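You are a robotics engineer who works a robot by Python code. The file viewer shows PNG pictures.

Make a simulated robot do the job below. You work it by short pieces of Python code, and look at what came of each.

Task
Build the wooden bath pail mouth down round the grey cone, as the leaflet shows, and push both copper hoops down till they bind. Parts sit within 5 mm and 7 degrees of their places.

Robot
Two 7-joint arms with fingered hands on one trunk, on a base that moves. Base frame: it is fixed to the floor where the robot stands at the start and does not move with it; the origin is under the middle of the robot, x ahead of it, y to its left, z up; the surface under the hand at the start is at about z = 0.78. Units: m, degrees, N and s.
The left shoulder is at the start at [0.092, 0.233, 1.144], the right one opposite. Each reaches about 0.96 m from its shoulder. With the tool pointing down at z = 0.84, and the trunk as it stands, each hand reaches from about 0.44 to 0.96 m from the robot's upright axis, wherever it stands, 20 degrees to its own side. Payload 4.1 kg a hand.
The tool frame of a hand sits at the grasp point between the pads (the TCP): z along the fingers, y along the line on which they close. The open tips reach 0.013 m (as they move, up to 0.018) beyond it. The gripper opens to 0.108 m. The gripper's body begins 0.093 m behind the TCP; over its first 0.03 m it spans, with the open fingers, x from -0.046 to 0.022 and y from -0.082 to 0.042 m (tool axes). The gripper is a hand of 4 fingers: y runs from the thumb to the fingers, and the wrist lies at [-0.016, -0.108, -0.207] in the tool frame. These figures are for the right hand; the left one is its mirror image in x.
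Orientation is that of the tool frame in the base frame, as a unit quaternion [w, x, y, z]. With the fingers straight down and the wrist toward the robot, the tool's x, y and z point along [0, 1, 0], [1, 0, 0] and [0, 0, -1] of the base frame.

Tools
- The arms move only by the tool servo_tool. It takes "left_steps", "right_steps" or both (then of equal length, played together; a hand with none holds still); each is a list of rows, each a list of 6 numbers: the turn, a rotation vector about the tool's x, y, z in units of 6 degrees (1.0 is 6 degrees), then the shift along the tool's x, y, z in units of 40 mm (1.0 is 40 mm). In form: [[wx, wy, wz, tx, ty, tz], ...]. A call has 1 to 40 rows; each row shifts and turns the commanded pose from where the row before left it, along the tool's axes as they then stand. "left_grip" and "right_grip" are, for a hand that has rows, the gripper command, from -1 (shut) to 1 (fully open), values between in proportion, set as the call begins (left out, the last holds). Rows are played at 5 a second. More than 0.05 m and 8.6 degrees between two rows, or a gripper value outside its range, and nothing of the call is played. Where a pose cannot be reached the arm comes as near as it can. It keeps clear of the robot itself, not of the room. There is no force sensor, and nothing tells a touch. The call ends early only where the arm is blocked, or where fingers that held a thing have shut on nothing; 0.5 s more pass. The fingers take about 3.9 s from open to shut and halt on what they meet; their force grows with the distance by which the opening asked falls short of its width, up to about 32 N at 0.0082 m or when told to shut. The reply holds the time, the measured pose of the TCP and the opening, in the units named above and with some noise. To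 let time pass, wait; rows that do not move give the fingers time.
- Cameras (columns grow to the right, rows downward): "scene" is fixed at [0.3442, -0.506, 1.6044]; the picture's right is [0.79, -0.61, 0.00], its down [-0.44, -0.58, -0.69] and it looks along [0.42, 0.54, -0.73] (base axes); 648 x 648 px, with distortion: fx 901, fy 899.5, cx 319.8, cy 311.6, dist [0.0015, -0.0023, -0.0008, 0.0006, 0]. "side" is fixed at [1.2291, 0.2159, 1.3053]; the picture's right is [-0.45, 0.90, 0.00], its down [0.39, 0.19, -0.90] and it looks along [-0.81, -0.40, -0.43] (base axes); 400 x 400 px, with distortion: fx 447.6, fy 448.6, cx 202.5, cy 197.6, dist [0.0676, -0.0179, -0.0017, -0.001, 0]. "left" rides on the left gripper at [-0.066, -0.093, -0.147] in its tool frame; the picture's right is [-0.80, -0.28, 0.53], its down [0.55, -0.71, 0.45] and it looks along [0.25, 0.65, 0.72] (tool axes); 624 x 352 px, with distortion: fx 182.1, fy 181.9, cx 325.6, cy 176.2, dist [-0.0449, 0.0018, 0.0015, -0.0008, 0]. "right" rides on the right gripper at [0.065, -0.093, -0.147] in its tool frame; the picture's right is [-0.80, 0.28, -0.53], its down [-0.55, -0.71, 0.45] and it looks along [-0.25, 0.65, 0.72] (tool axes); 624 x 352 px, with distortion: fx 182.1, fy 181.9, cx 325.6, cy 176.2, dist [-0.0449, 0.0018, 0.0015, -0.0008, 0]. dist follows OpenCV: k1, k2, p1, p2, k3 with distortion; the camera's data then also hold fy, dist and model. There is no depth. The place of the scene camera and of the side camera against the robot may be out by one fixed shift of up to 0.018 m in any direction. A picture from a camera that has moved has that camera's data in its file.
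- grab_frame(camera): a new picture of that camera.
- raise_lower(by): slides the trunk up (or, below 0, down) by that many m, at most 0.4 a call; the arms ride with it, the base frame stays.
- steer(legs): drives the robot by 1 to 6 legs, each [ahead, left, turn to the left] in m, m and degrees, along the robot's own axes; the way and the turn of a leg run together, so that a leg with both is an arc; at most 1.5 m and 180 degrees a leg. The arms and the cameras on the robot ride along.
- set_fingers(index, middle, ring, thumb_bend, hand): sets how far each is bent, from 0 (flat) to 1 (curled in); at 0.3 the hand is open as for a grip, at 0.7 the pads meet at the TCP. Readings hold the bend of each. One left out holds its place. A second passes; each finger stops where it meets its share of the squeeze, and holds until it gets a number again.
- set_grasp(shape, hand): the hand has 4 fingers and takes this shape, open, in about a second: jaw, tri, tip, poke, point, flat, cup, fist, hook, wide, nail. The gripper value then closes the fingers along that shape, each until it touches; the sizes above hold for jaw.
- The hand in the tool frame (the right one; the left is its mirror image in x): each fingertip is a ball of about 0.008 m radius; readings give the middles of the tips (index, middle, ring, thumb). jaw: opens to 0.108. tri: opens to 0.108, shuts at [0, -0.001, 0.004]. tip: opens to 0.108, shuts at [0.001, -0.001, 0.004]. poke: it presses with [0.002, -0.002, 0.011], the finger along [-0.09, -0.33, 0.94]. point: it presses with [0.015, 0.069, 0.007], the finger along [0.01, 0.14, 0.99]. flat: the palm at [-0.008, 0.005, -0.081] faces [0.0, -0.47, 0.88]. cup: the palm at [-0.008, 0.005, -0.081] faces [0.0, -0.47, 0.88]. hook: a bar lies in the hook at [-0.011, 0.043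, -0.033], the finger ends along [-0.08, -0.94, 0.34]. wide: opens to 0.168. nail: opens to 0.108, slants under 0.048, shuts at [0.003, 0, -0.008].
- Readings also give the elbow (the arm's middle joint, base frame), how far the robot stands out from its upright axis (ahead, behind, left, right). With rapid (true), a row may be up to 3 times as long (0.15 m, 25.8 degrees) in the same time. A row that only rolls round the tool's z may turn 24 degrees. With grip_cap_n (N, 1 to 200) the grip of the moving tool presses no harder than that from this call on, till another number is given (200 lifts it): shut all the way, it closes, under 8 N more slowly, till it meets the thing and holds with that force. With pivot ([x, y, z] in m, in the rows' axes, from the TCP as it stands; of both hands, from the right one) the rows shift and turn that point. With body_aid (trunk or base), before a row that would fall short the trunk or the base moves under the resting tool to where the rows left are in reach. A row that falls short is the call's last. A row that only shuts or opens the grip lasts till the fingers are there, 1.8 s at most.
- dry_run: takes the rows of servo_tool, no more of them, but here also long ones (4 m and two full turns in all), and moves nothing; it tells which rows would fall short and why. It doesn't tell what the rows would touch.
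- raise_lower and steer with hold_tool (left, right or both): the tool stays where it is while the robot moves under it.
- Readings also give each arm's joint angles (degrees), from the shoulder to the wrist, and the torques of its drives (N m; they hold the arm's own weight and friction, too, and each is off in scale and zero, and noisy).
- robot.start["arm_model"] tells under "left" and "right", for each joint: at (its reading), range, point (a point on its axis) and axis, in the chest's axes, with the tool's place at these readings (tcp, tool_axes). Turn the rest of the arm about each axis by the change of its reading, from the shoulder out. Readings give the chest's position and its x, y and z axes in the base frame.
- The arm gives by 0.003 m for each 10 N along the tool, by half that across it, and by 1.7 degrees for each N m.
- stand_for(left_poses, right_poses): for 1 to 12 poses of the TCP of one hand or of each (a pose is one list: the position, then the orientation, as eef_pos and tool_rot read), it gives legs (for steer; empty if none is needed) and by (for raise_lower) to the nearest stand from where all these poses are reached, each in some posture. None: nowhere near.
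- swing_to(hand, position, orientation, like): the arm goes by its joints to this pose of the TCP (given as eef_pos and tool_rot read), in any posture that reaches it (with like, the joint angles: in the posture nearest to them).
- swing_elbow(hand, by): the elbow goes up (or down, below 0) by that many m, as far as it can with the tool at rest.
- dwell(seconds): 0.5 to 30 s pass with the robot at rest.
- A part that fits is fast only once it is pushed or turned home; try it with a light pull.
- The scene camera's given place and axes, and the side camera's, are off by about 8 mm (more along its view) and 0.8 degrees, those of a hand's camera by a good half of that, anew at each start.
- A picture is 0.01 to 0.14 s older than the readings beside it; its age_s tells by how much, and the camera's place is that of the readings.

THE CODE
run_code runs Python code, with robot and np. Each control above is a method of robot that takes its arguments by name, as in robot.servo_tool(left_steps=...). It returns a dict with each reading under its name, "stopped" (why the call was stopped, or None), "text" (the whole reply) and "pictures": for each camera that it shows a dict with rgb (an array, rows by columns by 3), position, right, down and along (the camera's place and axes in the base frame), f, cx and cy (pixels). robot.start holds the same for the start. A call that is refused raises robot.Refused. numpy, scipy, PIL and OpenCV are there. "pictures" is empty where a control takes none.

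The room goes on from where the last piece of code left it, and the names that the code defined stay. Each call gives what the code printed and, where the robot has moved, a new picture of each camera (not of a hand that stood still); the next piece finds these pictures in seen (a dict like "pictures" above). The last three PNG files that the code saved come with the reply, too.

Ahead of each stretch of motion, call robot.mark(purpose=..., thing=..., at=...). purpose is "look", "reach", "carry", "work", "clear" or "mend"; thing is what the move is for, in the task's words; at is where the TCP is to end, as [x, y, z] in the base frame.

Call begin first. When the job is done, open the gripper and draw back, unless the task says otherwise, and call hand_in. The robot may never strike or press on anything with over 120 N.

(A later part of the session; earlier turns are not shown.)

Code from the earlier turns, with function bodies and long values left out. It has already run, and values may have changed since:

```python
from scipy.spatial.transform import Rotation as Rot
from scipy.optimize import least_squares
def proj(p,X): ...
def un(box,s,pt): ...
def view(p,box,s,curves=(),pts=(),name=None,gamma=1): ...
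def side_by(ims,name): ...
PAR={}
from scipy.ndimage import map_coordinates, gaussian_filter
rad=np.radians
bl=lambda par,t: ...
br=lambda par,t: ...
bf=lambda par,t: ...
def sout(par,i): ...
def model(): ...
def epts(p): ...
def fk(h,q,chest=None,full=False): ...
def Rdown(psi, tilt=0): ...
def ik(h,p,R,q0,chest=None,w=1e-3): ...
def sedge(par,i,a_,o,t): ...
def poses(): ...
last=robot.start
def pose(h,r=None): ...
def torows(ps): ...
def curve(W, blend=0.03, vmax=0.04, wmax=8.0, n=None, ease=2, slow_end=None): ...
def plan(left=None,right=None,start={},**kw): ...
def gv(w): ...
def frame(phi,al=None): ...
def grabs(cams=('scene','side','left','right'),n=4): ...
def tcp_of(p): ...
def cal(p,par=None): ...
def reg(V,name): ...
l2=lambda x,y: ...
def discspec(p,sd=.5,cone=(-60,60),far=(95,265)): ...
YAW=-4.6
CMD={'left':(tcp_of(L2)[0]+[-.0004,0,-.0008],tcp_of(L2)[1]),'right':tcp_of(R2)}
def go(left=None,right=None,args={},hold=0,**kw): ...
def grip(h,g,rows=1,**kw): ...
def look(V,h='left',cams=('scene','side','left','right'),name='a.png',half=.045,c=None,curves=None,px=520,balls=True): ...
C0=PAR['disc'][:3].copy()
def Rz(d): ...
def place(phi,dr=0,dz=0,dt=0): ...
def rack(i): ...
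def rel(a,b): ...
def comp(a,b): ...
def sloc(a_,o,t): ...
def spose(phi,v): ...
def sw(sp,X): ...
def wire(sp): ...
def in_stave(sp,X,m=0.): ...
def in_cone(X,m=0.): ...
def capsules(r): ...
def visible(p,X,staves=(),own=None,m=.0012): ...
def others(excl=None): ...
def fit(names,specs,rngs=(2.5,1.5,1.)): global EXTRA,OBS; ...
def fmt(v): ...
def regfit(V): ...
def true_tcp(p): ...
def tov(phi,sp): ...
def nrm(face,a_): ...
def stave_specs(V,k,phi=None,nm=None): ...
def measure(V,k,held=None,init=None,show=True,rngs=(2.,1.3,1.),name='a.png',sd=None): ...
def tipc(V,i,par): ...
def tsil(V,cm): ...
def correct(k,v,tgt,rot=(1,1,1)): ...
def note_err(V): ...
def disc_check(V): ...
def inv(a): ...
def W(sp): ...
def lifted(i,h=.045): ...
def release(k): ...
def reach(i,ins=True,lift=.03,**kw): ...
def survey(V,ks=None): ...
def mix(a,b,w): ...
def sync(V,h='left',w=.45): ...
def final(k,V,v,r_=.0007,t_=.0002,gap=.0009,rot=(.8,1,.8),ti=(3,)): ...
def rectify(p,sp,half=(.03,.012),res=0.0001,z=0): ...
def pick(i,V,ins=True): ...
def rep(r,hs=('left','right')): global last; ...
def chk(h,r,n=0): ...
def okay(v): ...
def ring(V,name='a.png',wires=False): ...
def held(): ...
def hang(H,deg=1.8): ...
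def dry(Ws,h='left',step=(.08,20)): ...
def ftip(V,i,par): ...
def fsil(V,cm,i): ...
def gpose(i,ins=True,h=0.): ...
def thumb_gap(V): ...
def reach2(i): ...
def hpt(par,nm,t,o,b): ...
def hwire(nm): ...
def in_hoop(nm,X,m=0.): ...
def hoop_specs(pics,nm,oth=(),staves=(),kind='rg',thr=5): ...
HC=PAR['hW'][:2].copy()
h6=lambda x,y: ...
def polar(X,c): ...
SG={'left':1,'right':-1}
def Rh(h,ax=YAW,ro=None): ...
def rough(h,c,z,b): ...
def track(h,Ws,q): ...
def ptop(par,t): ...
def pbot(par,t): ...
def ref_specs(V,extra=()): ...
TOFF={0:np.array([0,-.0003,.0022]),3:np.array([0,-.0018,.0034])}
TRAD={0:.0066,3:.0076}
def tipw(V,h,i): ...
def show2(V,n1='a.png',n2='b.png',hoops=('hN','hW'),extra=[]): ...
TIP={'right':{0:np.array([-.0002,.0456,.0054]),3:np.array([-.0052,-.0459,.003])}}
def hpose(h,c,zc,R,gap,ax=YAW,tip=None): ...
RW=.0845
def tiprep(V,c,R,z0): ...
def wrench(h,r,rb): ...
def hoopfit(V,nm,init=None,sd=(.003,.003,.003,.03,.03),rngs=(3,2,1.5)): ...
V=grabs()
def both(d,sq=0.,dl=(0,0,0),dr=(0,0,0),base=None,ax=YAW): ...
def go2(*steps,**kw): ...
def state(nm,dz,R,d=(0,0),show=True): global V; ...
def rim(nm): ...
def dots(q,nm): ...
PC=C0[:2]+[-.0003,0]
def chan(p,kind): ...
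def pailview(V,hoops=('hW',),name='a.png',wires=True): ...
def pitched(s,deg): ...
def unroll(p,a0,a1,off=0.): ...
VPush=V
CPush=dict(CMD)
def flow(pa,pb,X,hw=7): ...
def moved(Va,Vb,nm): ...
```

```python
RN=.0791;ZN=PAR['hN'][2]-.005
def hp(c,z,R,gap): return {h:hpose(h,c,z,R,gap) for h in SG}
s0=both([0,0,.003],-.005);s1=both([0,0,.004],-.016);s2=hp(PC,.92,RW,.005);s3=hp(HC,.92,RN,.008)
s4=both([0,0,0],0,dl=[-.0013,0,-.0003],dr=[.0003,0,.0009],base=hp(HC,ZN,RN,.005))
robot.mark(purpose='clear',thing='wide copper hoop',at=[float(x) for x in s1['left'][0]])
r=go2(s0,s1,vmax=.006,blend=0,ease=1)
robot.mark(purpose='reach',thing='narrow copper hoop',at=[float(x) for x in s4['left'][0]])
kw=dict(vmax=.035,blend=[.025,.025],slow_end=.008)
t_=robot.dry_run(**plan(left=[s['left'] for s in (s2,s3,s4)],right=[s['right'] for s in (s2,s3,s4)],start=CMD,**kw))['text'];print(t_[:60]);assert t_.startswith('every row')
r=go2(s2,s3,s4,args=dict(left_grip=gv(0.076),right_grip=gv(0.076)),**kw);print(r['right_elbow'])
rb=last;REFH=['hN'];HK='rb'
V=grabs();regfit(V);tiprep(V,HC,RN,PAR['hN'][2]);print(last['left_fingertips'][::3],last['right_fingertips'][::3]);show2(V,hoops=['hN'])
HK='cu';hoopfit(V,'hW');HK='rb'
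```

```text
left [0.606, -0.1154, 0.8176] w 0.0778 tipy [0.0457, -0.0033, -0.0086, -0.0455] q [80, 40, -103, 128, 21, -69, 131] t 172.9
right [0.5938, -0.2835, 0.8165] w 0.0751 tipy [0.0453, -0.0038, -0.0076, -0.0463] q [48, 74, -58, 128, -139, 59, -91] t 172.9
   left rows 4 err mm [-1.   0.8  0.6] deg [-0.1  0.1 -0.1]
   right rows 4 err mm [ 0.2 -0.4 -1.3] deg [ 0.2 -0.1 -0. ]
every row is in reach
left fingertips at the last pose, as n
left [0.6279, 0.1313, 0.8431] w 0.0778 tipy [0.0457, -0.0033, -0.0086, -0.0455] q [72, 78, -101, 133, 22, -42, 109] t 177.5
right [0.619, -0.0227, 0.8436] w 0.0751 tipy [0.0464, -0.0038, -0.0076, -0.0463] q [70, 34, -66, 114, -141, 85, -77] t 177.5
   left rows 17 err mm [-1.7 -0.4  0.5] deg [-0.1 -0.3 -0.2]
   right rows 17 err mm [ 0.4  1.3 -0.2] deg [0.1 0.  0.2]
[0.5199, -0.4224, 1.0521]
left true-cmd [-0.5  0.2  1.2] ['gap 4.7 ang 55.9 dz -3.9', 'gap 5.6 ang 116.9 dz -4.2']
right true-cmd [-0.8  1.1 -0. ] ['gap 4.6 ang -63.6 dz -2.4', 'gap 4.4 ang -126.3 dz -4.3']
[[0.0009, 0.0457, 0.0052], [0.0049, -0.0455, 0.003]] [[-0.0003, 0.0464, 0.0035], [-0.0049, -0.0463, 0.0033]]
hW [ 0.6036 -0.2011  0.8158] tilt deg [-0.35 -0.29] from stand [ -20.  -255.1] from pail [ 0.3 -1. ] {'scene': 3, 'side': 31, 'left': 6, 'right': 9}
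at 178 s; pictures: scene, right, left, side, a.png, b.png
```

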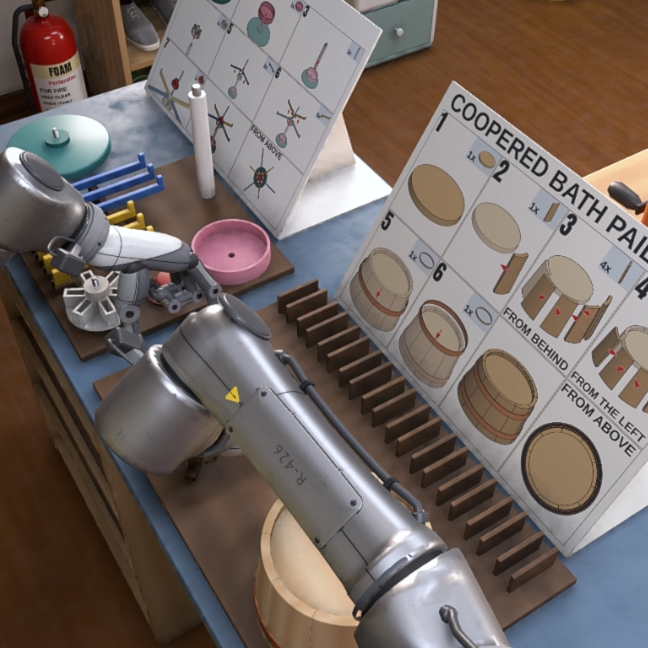

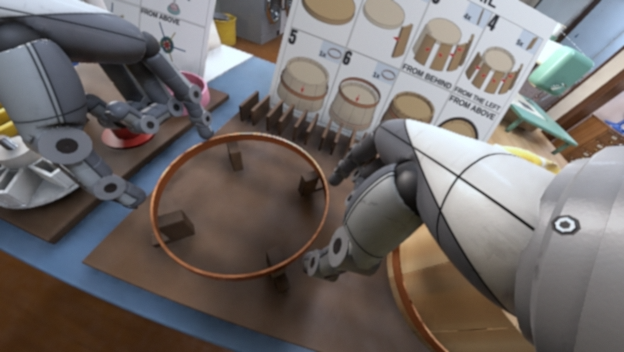

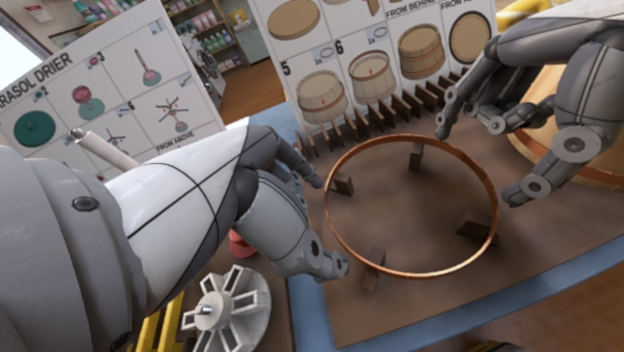

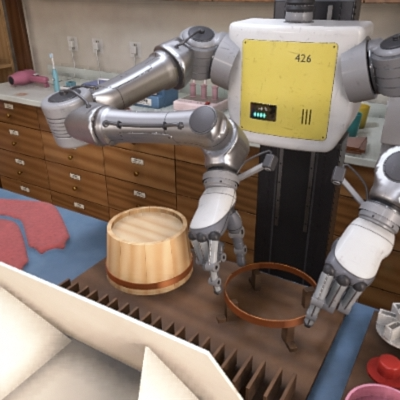

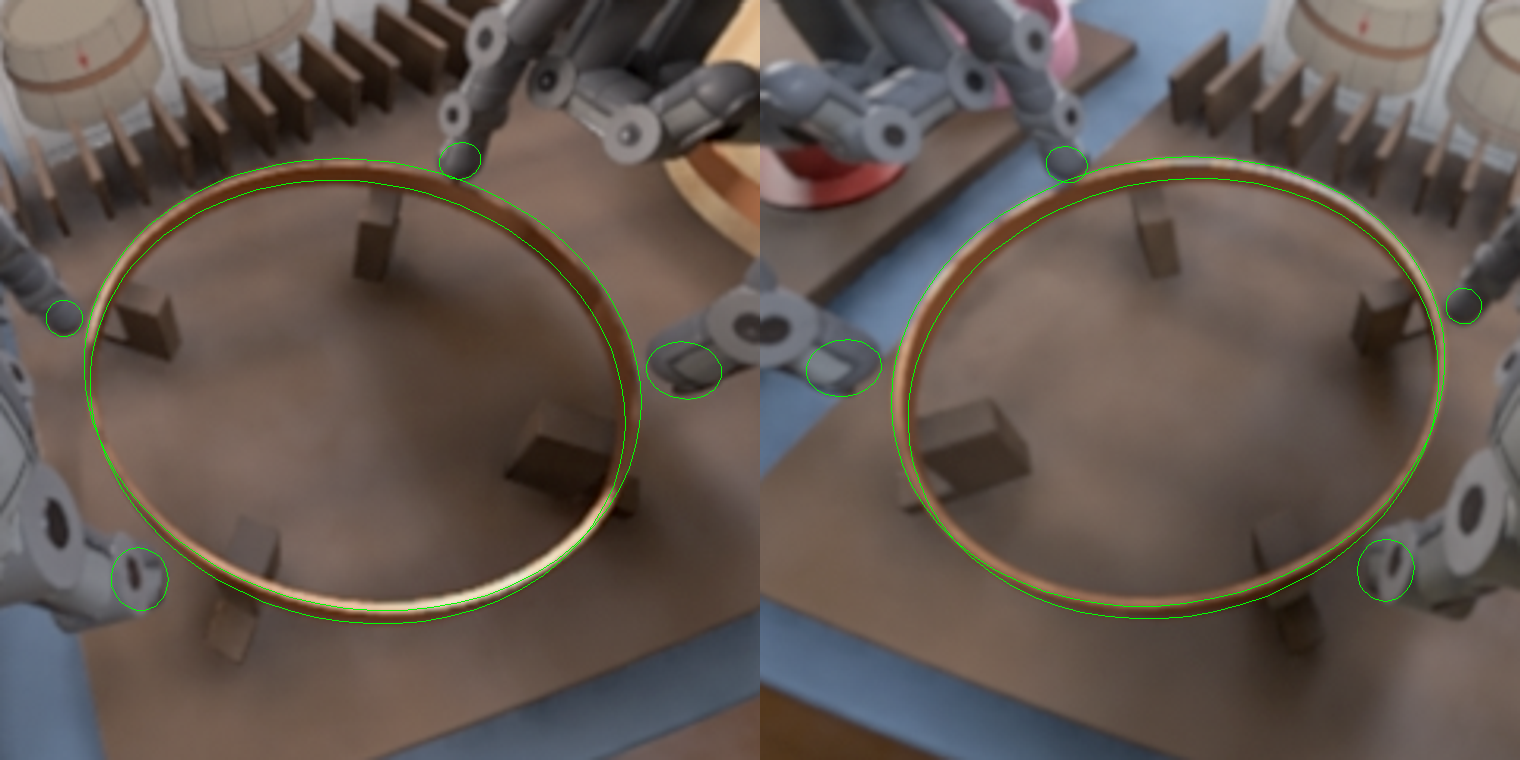

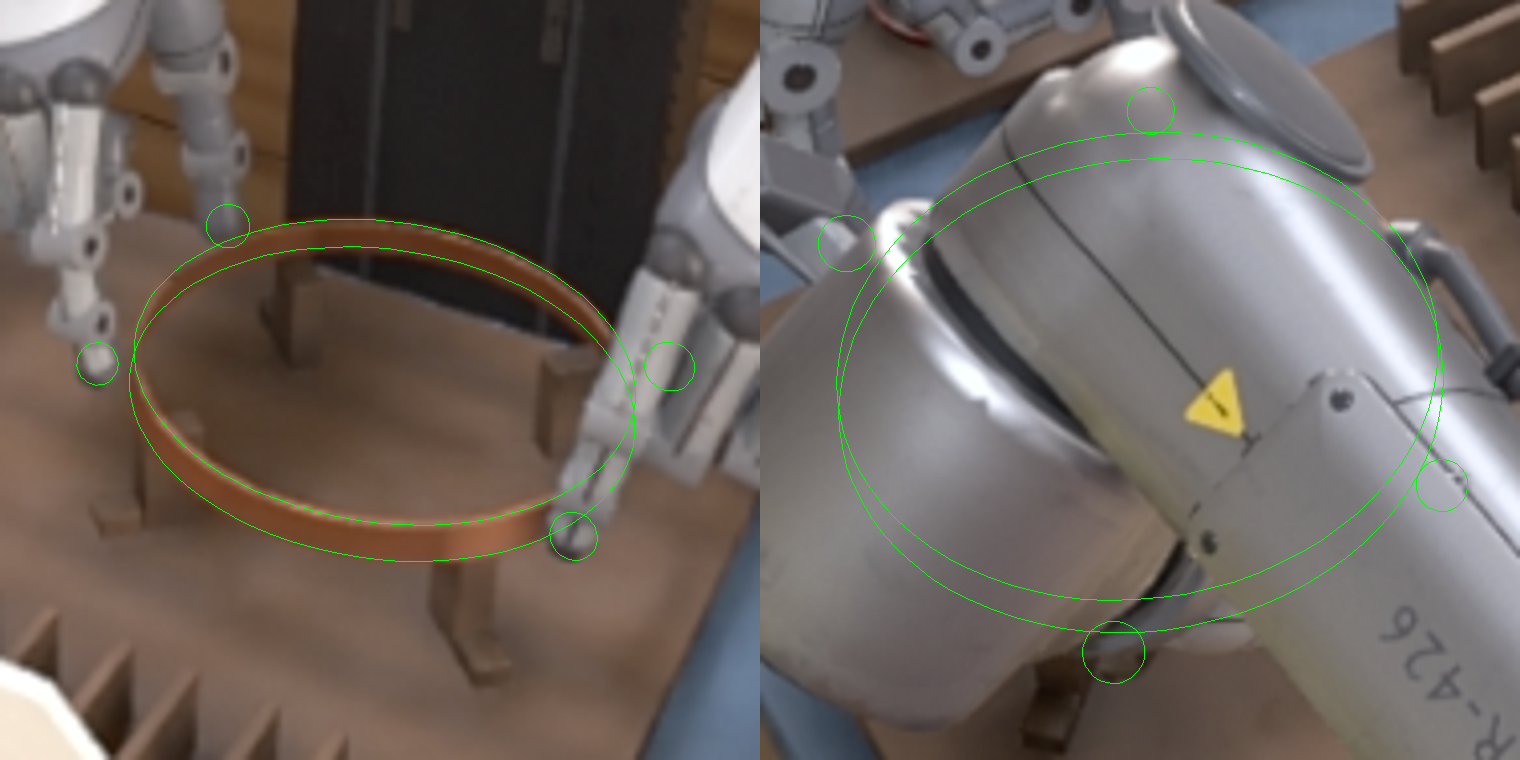

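```python
for h in SG: sync(V,h,.6)
r=go2(hp(HC,ZN-.0003,RN,-.0047),vmax=.003)
print([wrench(h,last,rb) for h in SG])
robot.mark(purpose='carry',thing='narrow copper hoop',at=[float(x) for x in hpose('left',PC,.866,RN,0)[0]])
r=go2(both([0,0,.02]),vmax=.006)
REFH=[]
v=state('hN',.0195,RN)
```

```text
left [0.6305, 0.123, 0.842] w 0.0761 tipy [0.0448, -0.0036, -0.0079, -0.0443] q [74, 77, -103, 133, 22, -43, 111] t 179.2
right [0.62, -0.0141, 0.8422] w 0.0809 tipy [0.0477, -0.0038, -0.0076, -0.0476] q [70, 32, -66, 112, -141, 85, -77] t 179.2
   left rows 6 err mm [ 0.6  2.8 -0.6] deg [ 0.1 -0.2 -0.1]
   right rows 6 err mm [ 0.8 -1.6 -0.4] deg [-0.1  0.   0.2]
[array([ 0.4, -8.7, -3.3]), array([ 0.7,  6.1, -0.6])]
STOPPED stopped in row 6 (left hand): the held thing left the tool; the commanded pose is now the measured one
left [0.6283, 0.121, 0.8629] w 0.0611 tipy [0.0387, -0.0044, -0.0082, -0.0382] q [77, 78, -103, 135, 26, -44, 110] t 180.8
right [0.6198, -0.0119, 0.8616] w 0.0755 tipy [0.0433, -0.0034, -0.0079, -0.0432] q [72, 33, -65, 113, -140, 86, -77] t 180.8
   left rows 6 err mm [-1.6  0.8  0.3] deg [-0.2  0.2 -0.1]
   right rows 6 err mm [ 0.6  0.6 -1. ] deg [ 0.1 -0.3  0.1]
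[[0.0001, 0.0387, 0.0042], [0.0042, -0.0382, 0.0028]] [[-0.0001, 0.0433, 0.0051], [-0.0056, -0.0432, 0.0032]] [array([ 2.2, -1.2, -2.2]), array([-0.1, -0.8,  0.8])]
hN [0.6258 0.0518 0.8621] tilt deg [ 1.72 -0.59] from stand [ 2.2 -2.1] from pail [ 22.5 252. ] {'scene': 0, 'side': 1, 'left': 4, 'right': 1}
left true-cmd [-1.8  0.9 -0.1] ['gap -8.1 ang 58.4 dz -6.0', 'gap -4.8 ang 117.3 dz -6.5']
right true-cmd [-0.5  0.4 -1.3] ['gap -9.7 ang -61.8 dz -7.9', 'gap -6.1 ang -130.3 dz -8.8']
at 181 s; pictures: scene, right, left, side, a.png, b.png
```

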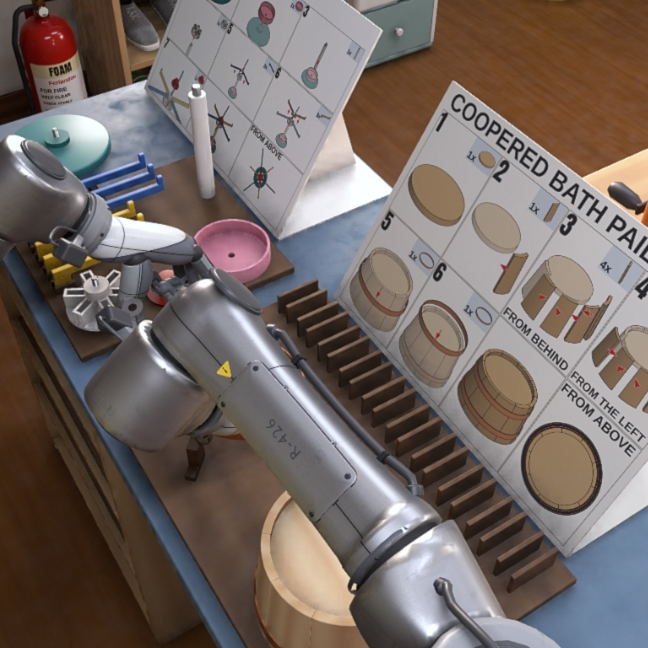

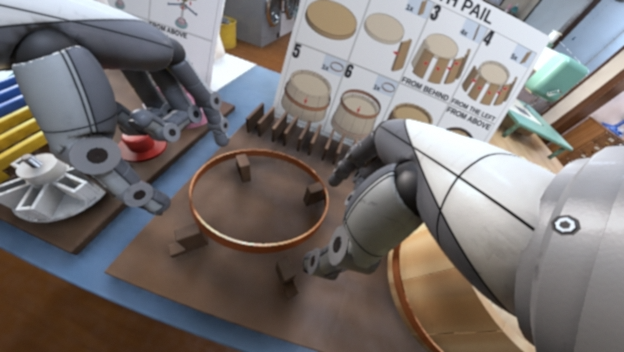

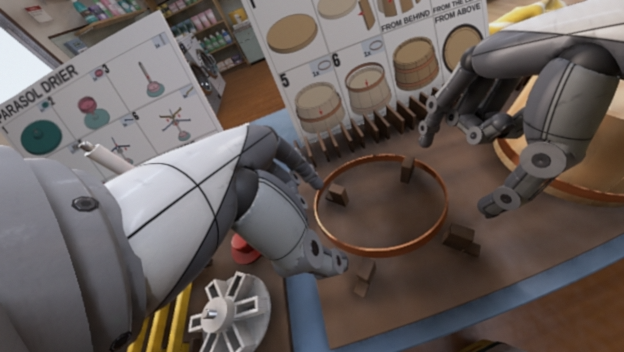

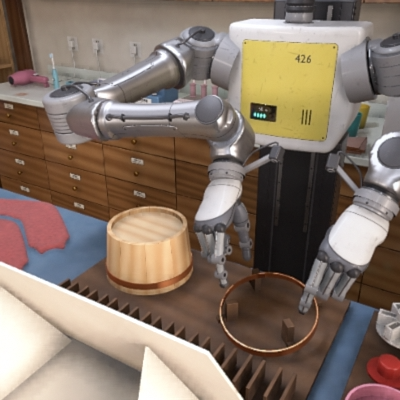

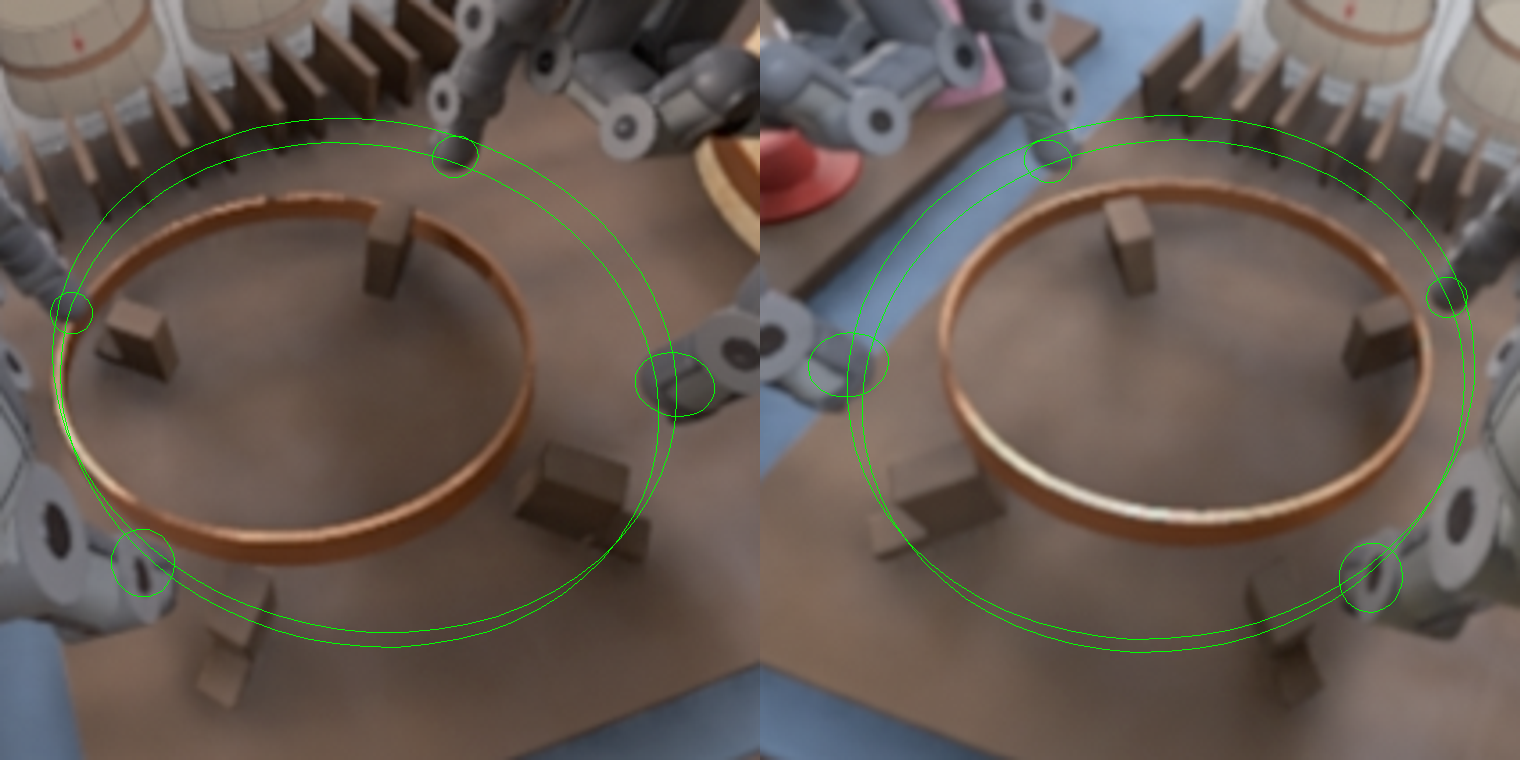

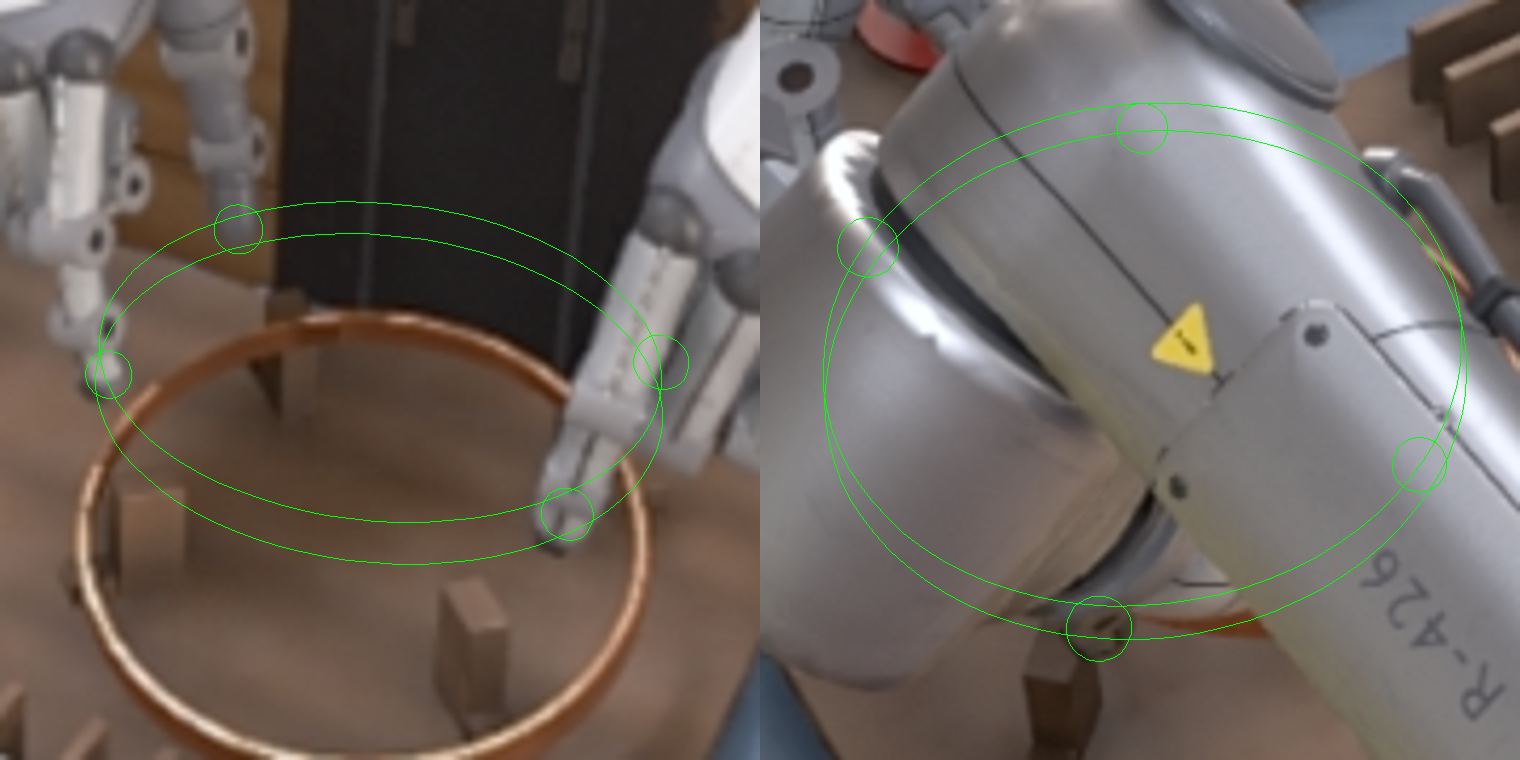

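```python
print(last['text'][:1200])
VM=V
side_by([view(V['left'],(300,130,490,310),4.5,gamma=.7),view(V['right'],(155,130,345,310),4.5,gamma=.7)],'a.png');view(V['side'],(205,255,335,375),8,name='b.png',gamma=.7)
```

```text
clock: 180.8
left_eef_pos: [0.6283, 0.121, 0.8629]
left_tool_rot: [0.107, 0.71, 0.686, -0.116]
left_width: 0.0611
left_shape: tip
left_bend: [0.47, 0.94, 0.96, 0.47]
left_fingertips: [[0.0001, 0.0387, 0.0042], [0.0084, -0.0044, -0.0521], [0.0268, -0.0082, -0.0615], [0.0042, -0.0382, 0.0028]]
left_joint angles: [77.1, 78.2, -102.6, 134.8, 25.7, -43.6, 109.6]
left_joint torques: [16.86, 4.57, 10.3, 2.83, -1.67, -0.32, 0.55]
left_elbow: [0.3733, 0.481, 1.1821]
right_eef_pos: [0.6198, -0.0119, 0.8616]
right_tool_rot: [-0.104, 0.74, 0.653, 0.118]
right_width: 0.0755
right_shape: tip
right_bend: [0.43, 0.94, 0.96, 0.41]
right_fingertips: [[-0.0001, 0.0433, 0.0051], [-0.0091, -0.0034, -0.054], [-0.0268, -0.0079, -0.062], [-0.0056, -0.0432, 0.0032]]
right_joint angles: [71.9, 32.6, -65.4, 112.8, -139.5, 86.5, -76.7]
right_joint torques: [21.9, 5.56, 9.03, 0.65, -0.23, -0.26, 0.11]
right_elbow: [0.5227, -0.4128, 1.0591]
left joints allow a turn about the tool's z of: [360.0, -90.0]
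right joints allow a turn about the tool's z of: [310.0, -70.0]
trunk travel left (down, up): [-0.631, 0.309]
robot x, y, heading: [0.0712, -0.0782, 0.3]
stands out: [0.615, 0.289, 0.637, 0.397]
chest position: [
at 181 s; pictures: a.png, b.png
```

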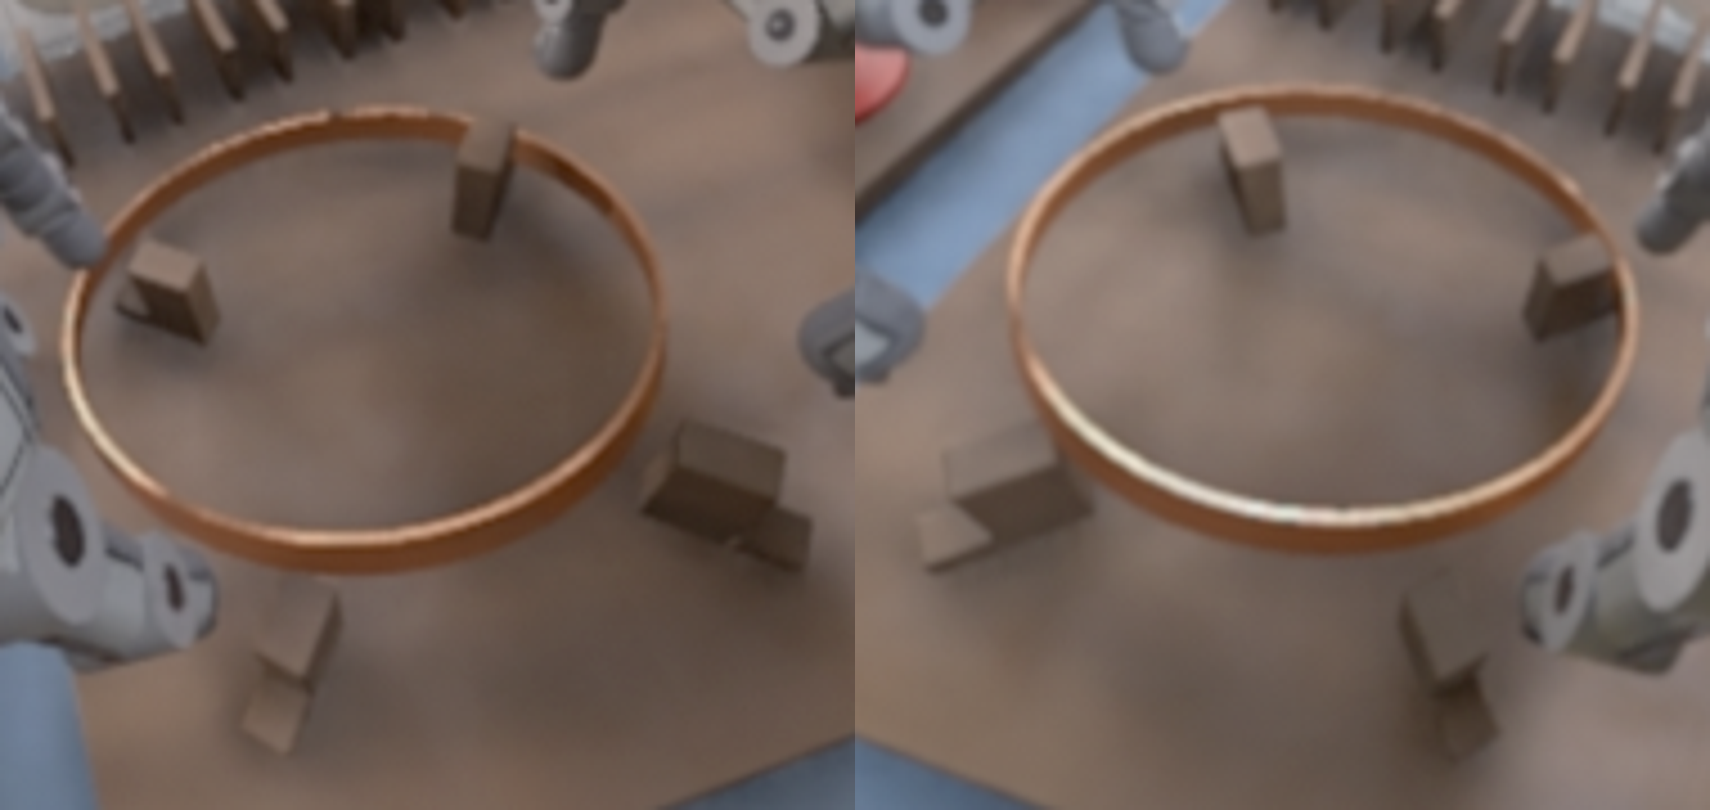

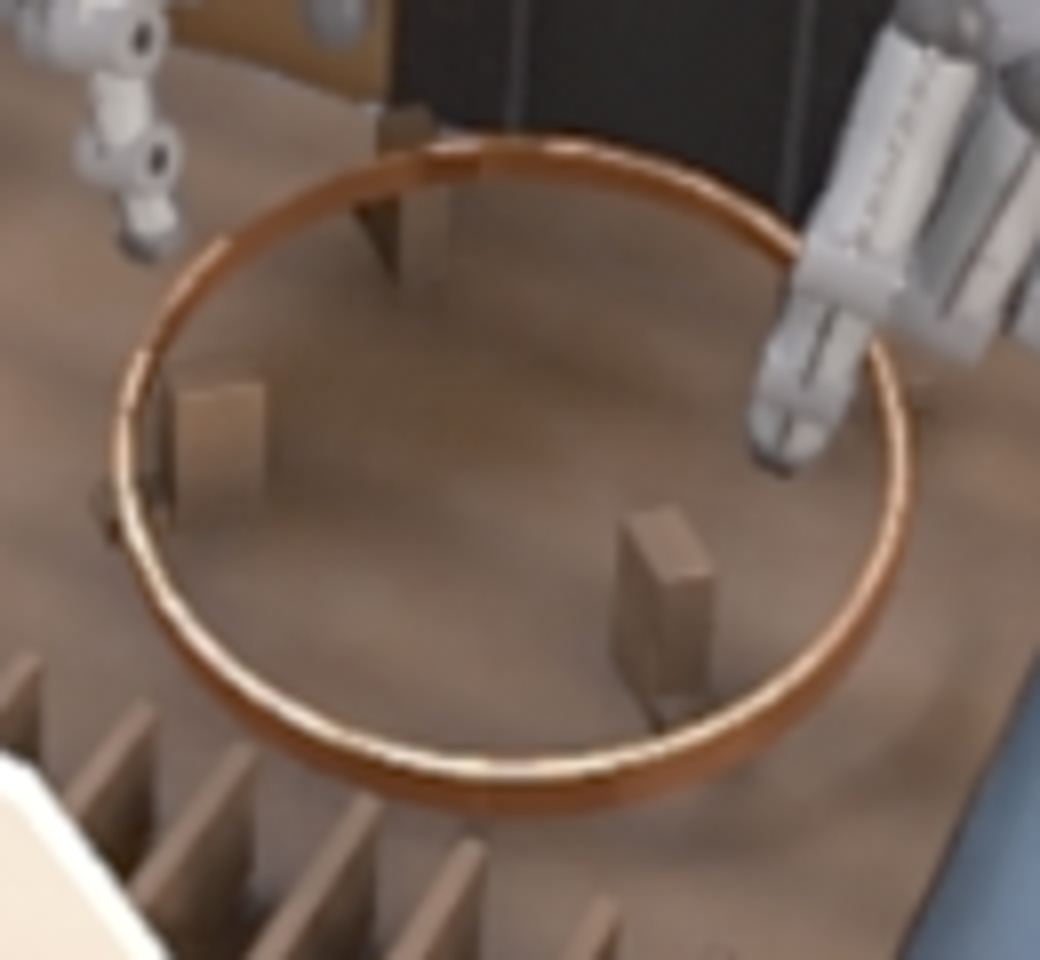

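```python
V=grabs();print({c:float(np.abs(gaussian_filter(chan(V[c],'lum')-chan(VM[c],'lum'),1)).max()) for c in V})
PAR['hN']=np.array([.66,.055,.83,0,.25])
regfit(V)
la=lambda x,y:un((300,130),4.5,(x,y));ra=lambda x,y:un((155,130),4.5,(x-855,y));sb=lambda x,y:un((205,255),8,(x,y))
obs=[(V['left'],[la(*q) for q in [(70,340),(120,462),(330,540),(560,478),(659,320),(590,175),(400,110),(210,152)]]),(V['right'],[ra(*q) for q in [(1015,275),(1100,440),(1340,517),(1550,457),(1629,310),(1573,192),(1320,90),(1110,145)]]),(V['side'],[sb(*q) for q in [(122,450),(175,610),(310,720),(510,768),(760,698),(900,460),(720,195),(550,146),(210,255)]])]
def rimfit(obs,x0):
    t_=np.linspace(0,2*np.pi,1500)
    def f(x):
        par=dict(PAR);par['hN']=x;o=[]
        for p,pts in obs:
            uv=proj(cal(p),hpt(par,'hN',t_,.5,0));tg=np.gradient(uv,axis=0);tg/=np.linalg.norm(tg,axis=1)[:,None]
            for q in pts: i=np.argmin(np.linalg.norm(uv-q,axis=1));d=uv[i]-q;o.append(d[0]*tg[i,1]-d[1]*tg[i,0])
        return o
    s=least_squares(f,x0,x_scale=[.001,.001,.001,.01,.01],diff_step=1e-5);print(np.round(s.fun,1));return s.x
PAR['hN']=rimfit(obs,PAR['hN']+[0,0,0,.01,0]);print(PAR['hN'],np.degrees(PAR['hN'][3:]))
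v=hoopfit(V,'hN',rngs=(2,1.5))
for a_ in range(0,360,20):
    X=hpt(PAR,'hN',rad(a_),.5,1)[0];print(a_,'bottom edge',X,polar(X,HC))
```

```text
{'scene': 0.7947459424219063, 'side': 0.7924725954032301, 'left': 3.586563164535133, 'right': 3.280357381337436}
[-0.4  0.3  0.1  0.5 -0.5 -0.5  0.2  0.1  0.3 -0.5 -0.5 -0.4 -0.6 -0.3  0.1 -0.8  0.5  0.3 -0.2 -0.5 -0.7 -0.4  0.   0.1  0.5]
[0.6526 0.0582 0.8213 0.0275 0.2432] [ 1.5774 13.9364]
hN [0.6529 0.0585 0.8232] tilt deg [ 1.95 14.  ] from stand [29.3  4.5] from pail [ 49.7 258.6] {'scene': 0, 'side': 63, 'left': 62, 'right': 63}
0 bottom edge [0.7263 0.0592 0.7922] (np.float64(0.1028), np.float64(2.9))
20 bottom edge [0.7218 0.0861 0.7943] (np.float64(0.1033), np.float64(18.1))
40 bottom edge [0.7087 0.1097 0.7984] (np.float64(0.1017), np.float64(33.2))
60 bottom edge [0.6884 0.1271 0.804 ] (np.float64(0.0978), np.float64(48.5))
80 bottom edge [0.6635 0.1364 0.8105] (np.float64(0.0916), np.float64(64.2))
100 bottom edge [0.637  0.1363 0.8172] (np.float64(0.0834), np.float64(80.7))
120 bottom edge [0.6121 0.1268 0.8231] (np.float64(0.0738), np.float64(99.0))
140 bottom edge [0.5917 0.1092 0.8275] (np.float64(0.0638), np.float64(120.0))
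160 bottom edge [0.5783 0.0855 0.83  ] (np.float64(0.0552), np.float64(145.2))
180 bottom edge [0.5736 0.0585 0.8303] (np.float64(0.0502), np.float64(174.7))
200 bottom edge [0.5781 0.0317 0.8282] (np.float64(0.0507), np.float64(-153.9))
220 bottom edge [0.5913 0.0081 0.8241] (np.float64(0.0561), np.float64(-125.2))
240 bottom edge [ 0.6115 -0.0094  0.8185] (np.float64(0.0645), np.float64(-100.8))
260 bottom edge [ 0.6364 -0.0186  0.8119] (np.float64(0.0737), np.float64(-80.0))
280 bottom edge [ 0.6629 -0.0185  0.8053] (np.float64(0.0824), np.float64(-61.5))
300 bottom edge [ 0.6879 -0.0091  0.7994] (np.float64(0.09), np.float64(-44.4))
320 bottom edge [0.7082 0.0086 0.7949] (np.float64(0.096), np.float64(-28.2))
340 bottom edge [0.7216 0.0323 0.7924] (np.float64(0.1003), np.float64(-12.5))
at 181 s; pictures: none, as the robot has not moved
```

```python
for h in SG: CMD[h]=true_tcp(V[h])
AX=-15.5
def hframe(v): return np.array(v[:3]),Rot.from_rotvec([v[3],v[4],0]).as_matrix()
def hpt_(v,depth,R,gap,ax): return {h:comp(hframe(v),hpose(h,[0,0],-depth,R,gap,ax)) for h in SG}
robot.mark(purpose='mend',thing='narrow copper hoop',at=[float(x) for x in hpt_(v,.007,RN,0,AX)['left'][0]])
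for h in SG:
    rep(robot.set_fingers(index=.44,thumb_bend=.44,hand=h),[h]);print(last[h+'_fingertips'],last[h+'_bend'],last[h+'_shape'])
    TIP[h]={i:np.array(last[h+'_fingertips'][i]) for i in (0,3)}
def stand_clear(X):
    d=[X[2]-.7915]
    for a_ in (45,135,-45,-135):
        Y=Rz(a_+YAW).T@(X-[*HC,0])
        for lo,hi in (([.0605,-.006,.79],[.081,.006,.8283]),([.08,-.006,.79],[.0943,.006,.8004])): d.append(np.linalg.norm(Y-np.clip(Y,lo,hi)))
    return min(d)
for ax in (-10,-13,-15.5,-18):
  for gap in (.005,-.0015):
    g=hpt_(v,.007,RN,gap,ax);print(ax,gap,[round((stand_clear(g[h][0]+g[h][1]@(TIP[h][i]+TOFF[i]))-TRAD[i])*1000,1) for h in SG for i in (0,3)])
```

```text
left [0.6284, 0.1212, 0.8629] w 0.0719 tipy [0.043, -0.0043, -0.0085, -0.0428] q [77, 78, -103, 135, 26, -44, 110] t 181.9
[[-0.0086, 0.043, 0.0038], [0.0093, -0.0043, -0.0515], [0.0266, -0.0085, -0.0599], [0.0051, -0.0428, 0.0039]] [0.44, 0.93, 0.95, 0.42] fingers
right [0.6201, -0.012, 0.8617] w 0.0722 tipy [0.0425, -0.0047, -0.0073, -0.0435] q [72, 33, -65, 113, -140, 86, -77] t 182.8
[[0.0074, 0.0425, 0.0049], [-0.0092, -0.0047, -0.0507], [-0.0269, -0.0073, -0.0595], [-0.0045, -0.0435, 0.0026]] [0.44, 0.93, 0.95, 0.43] fingers
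-10 0.005 [np.float64(6.8), np.float64(27.4), np.float64(1.3), np.float64(18.7)]
-10 -0.0015 [np.float64(6.5), np.float64(27.5), np.float64(-0.7), np.float64(13.9)]
-13 0.005 [np.float64(5.9), np.float64(26.4), np.float64(4.3), np.float64(14.1)]
-13 -0.0015 [np.float64(6.0), np.float64(26.5), np.float64(0.6), np.float64(9.5)]
-15.5 0.005 [np.float64(5.1), np.float64(25.4), np.float64(7.5), np.float64(10.2)]
-15.5 -0.0015 [np.float64(5.3), np.float64(25.7), np.float64(2.8), np.float64(5.9)]
-18 0.005 [np.float64(4.3), np.float64(24.5), np.float64(10.8), np.float64(6.4)]
-18 -0.0015 [np.float64(4.6), np.float64(24.9), np.float64(5.0), np.float64(2.4)]
at 183 s; pictures: scene, right, side
```

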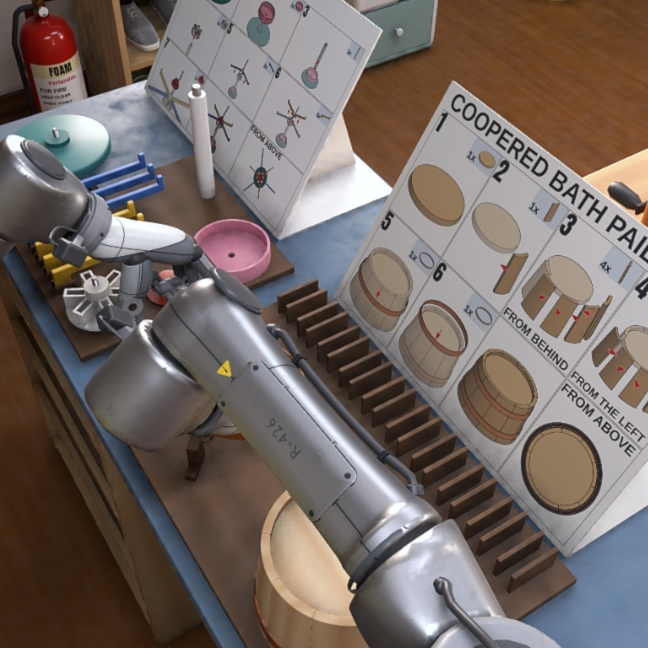

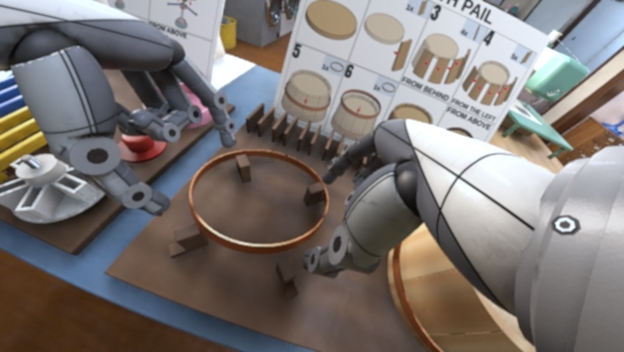

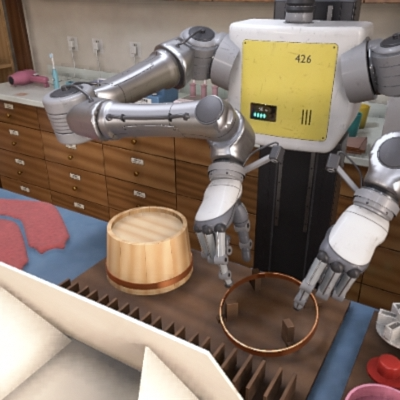

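```python
import inspect
V=grabs();regfit(V);v=hoopfit(V,'hN').copy()
for h in SG: print(h,'true-cmd',np.round((true_tcp(V[h])[0]-CMD[h][0])*1000,1), last[h+'_fingertips'], last.get(h+'_fingers'))
show2(V,hoops=['hN'])
AX=-15.5
s1=hpt_(v,-0.025,RN,.006,AX);s2=hpt_(v,.007,RN,.005,AX);s3=hpt_(v,.007,RN,-.0047,AX)
for s in (s1,s2,s3):
    print({h:(np.round(s[h][0],4),np.round(s[h][1][:,1],3),np.round(s[h][1][:,2],3)) for h in SG})
pl=plan([s['left'] for s in (s1,s2,s3)],[s['right'] for s in (s1,s2,s3)],start=CMD)
print(robot.dry_run(**pl)['text'])
print([k for k in last.keys()])
```

```text
hN [0.6529 0.0583 0.8232] tilt deg [ 2.02 14.08] from stand [29.3  4.4] from pail [ 49.7 258.5] {'scene': 0, 'side': 63, 'left': 62, 'right': 65}
left true-cmd [-0.1  0.2  0.2] [[-0.0086, 0.043, 0.0038], [0.0093, -0.0043, -0.0515], [0.0266, -0.0085, -0.0599], [0.0051, -0.0428, 0.0039]] None
right true-cmd [ 0.4  0.3 -0. ] [[0.0074, 0.0425, 0.0049], [-0.0092, -0.0047, -0.0507], [-0.0269, -0.0073, -0.0595], [-0.0045, -0.0435, 0.0026]] None
{'left': (array([0.6833, 0.1388, 0.8502]), array([ 0.943, -0.13 , -0.305]), array([-0.329, -0.261, -0.907])), 'right': (array([ 0.6392, -0.0245,  0.8554]), array([ 0.887, -0.378, -0.267]), array([-0.141,  0.328, -0.934]))}
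{'left': (array([0.6752, 0.1389, 0.8192]), array([ 0.943, -0.13 , -0.305]), array([-0.329, -0.261, -0.907])), 'right': (array([ 0.6317, -0.0223,  0.8243]), array([ 0.887, -0.378, -0.267]), array([-0.141,  0.328, -0.934]))}
{'left': (array([0.6722, 0.128 , 0.8195]), array([ 0.943, -0.129, -0.305]), array([-0.329, -0.261, -0.907])), 'right': (array([ 0.6346, -0.0114,  0.824 ]), array([ 0.887, -0.378, -0.267]), array([-0.141,  0.328, -0.934]))}
every row is in reach
left fingertips at the last pose, as now bent (base frame): [[0.712, 0.112, 0.806], [0.686, 0.15, 0.865], [0.686, 0.17, 0.869], [0.632, 0.137, 0.829]]
right fingertips at the last pose, as now bent (base frame): [[0.677, -0.019, 0.81], [0.635, -0.034, 0.871], [0.625, -0.051, 0.876], [0.595, 0.002, 0.831]]
['stopped', 'text', 'clock', 'left_eef_pos', 'left_tool_rot', 'left_width', 'left_shape', 'left_bend', 'left_fingertips', 'left_joint angles', 'left_joint torques', 'left_elbow', 'right_eef_pos', 'right_tool_rot', 'right_width', 'right_shape', 'right_bend', 'right_fingertips', 'right_joint angles', 'right_joint torques', 'right_elbow', 'trunk travel left (down, up)', 'robot x, y, heading', 'stands out', 'chest position', 'chest axes', 'pictures']
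at 183 s; pictures: scene, side, a.png, b.png
```

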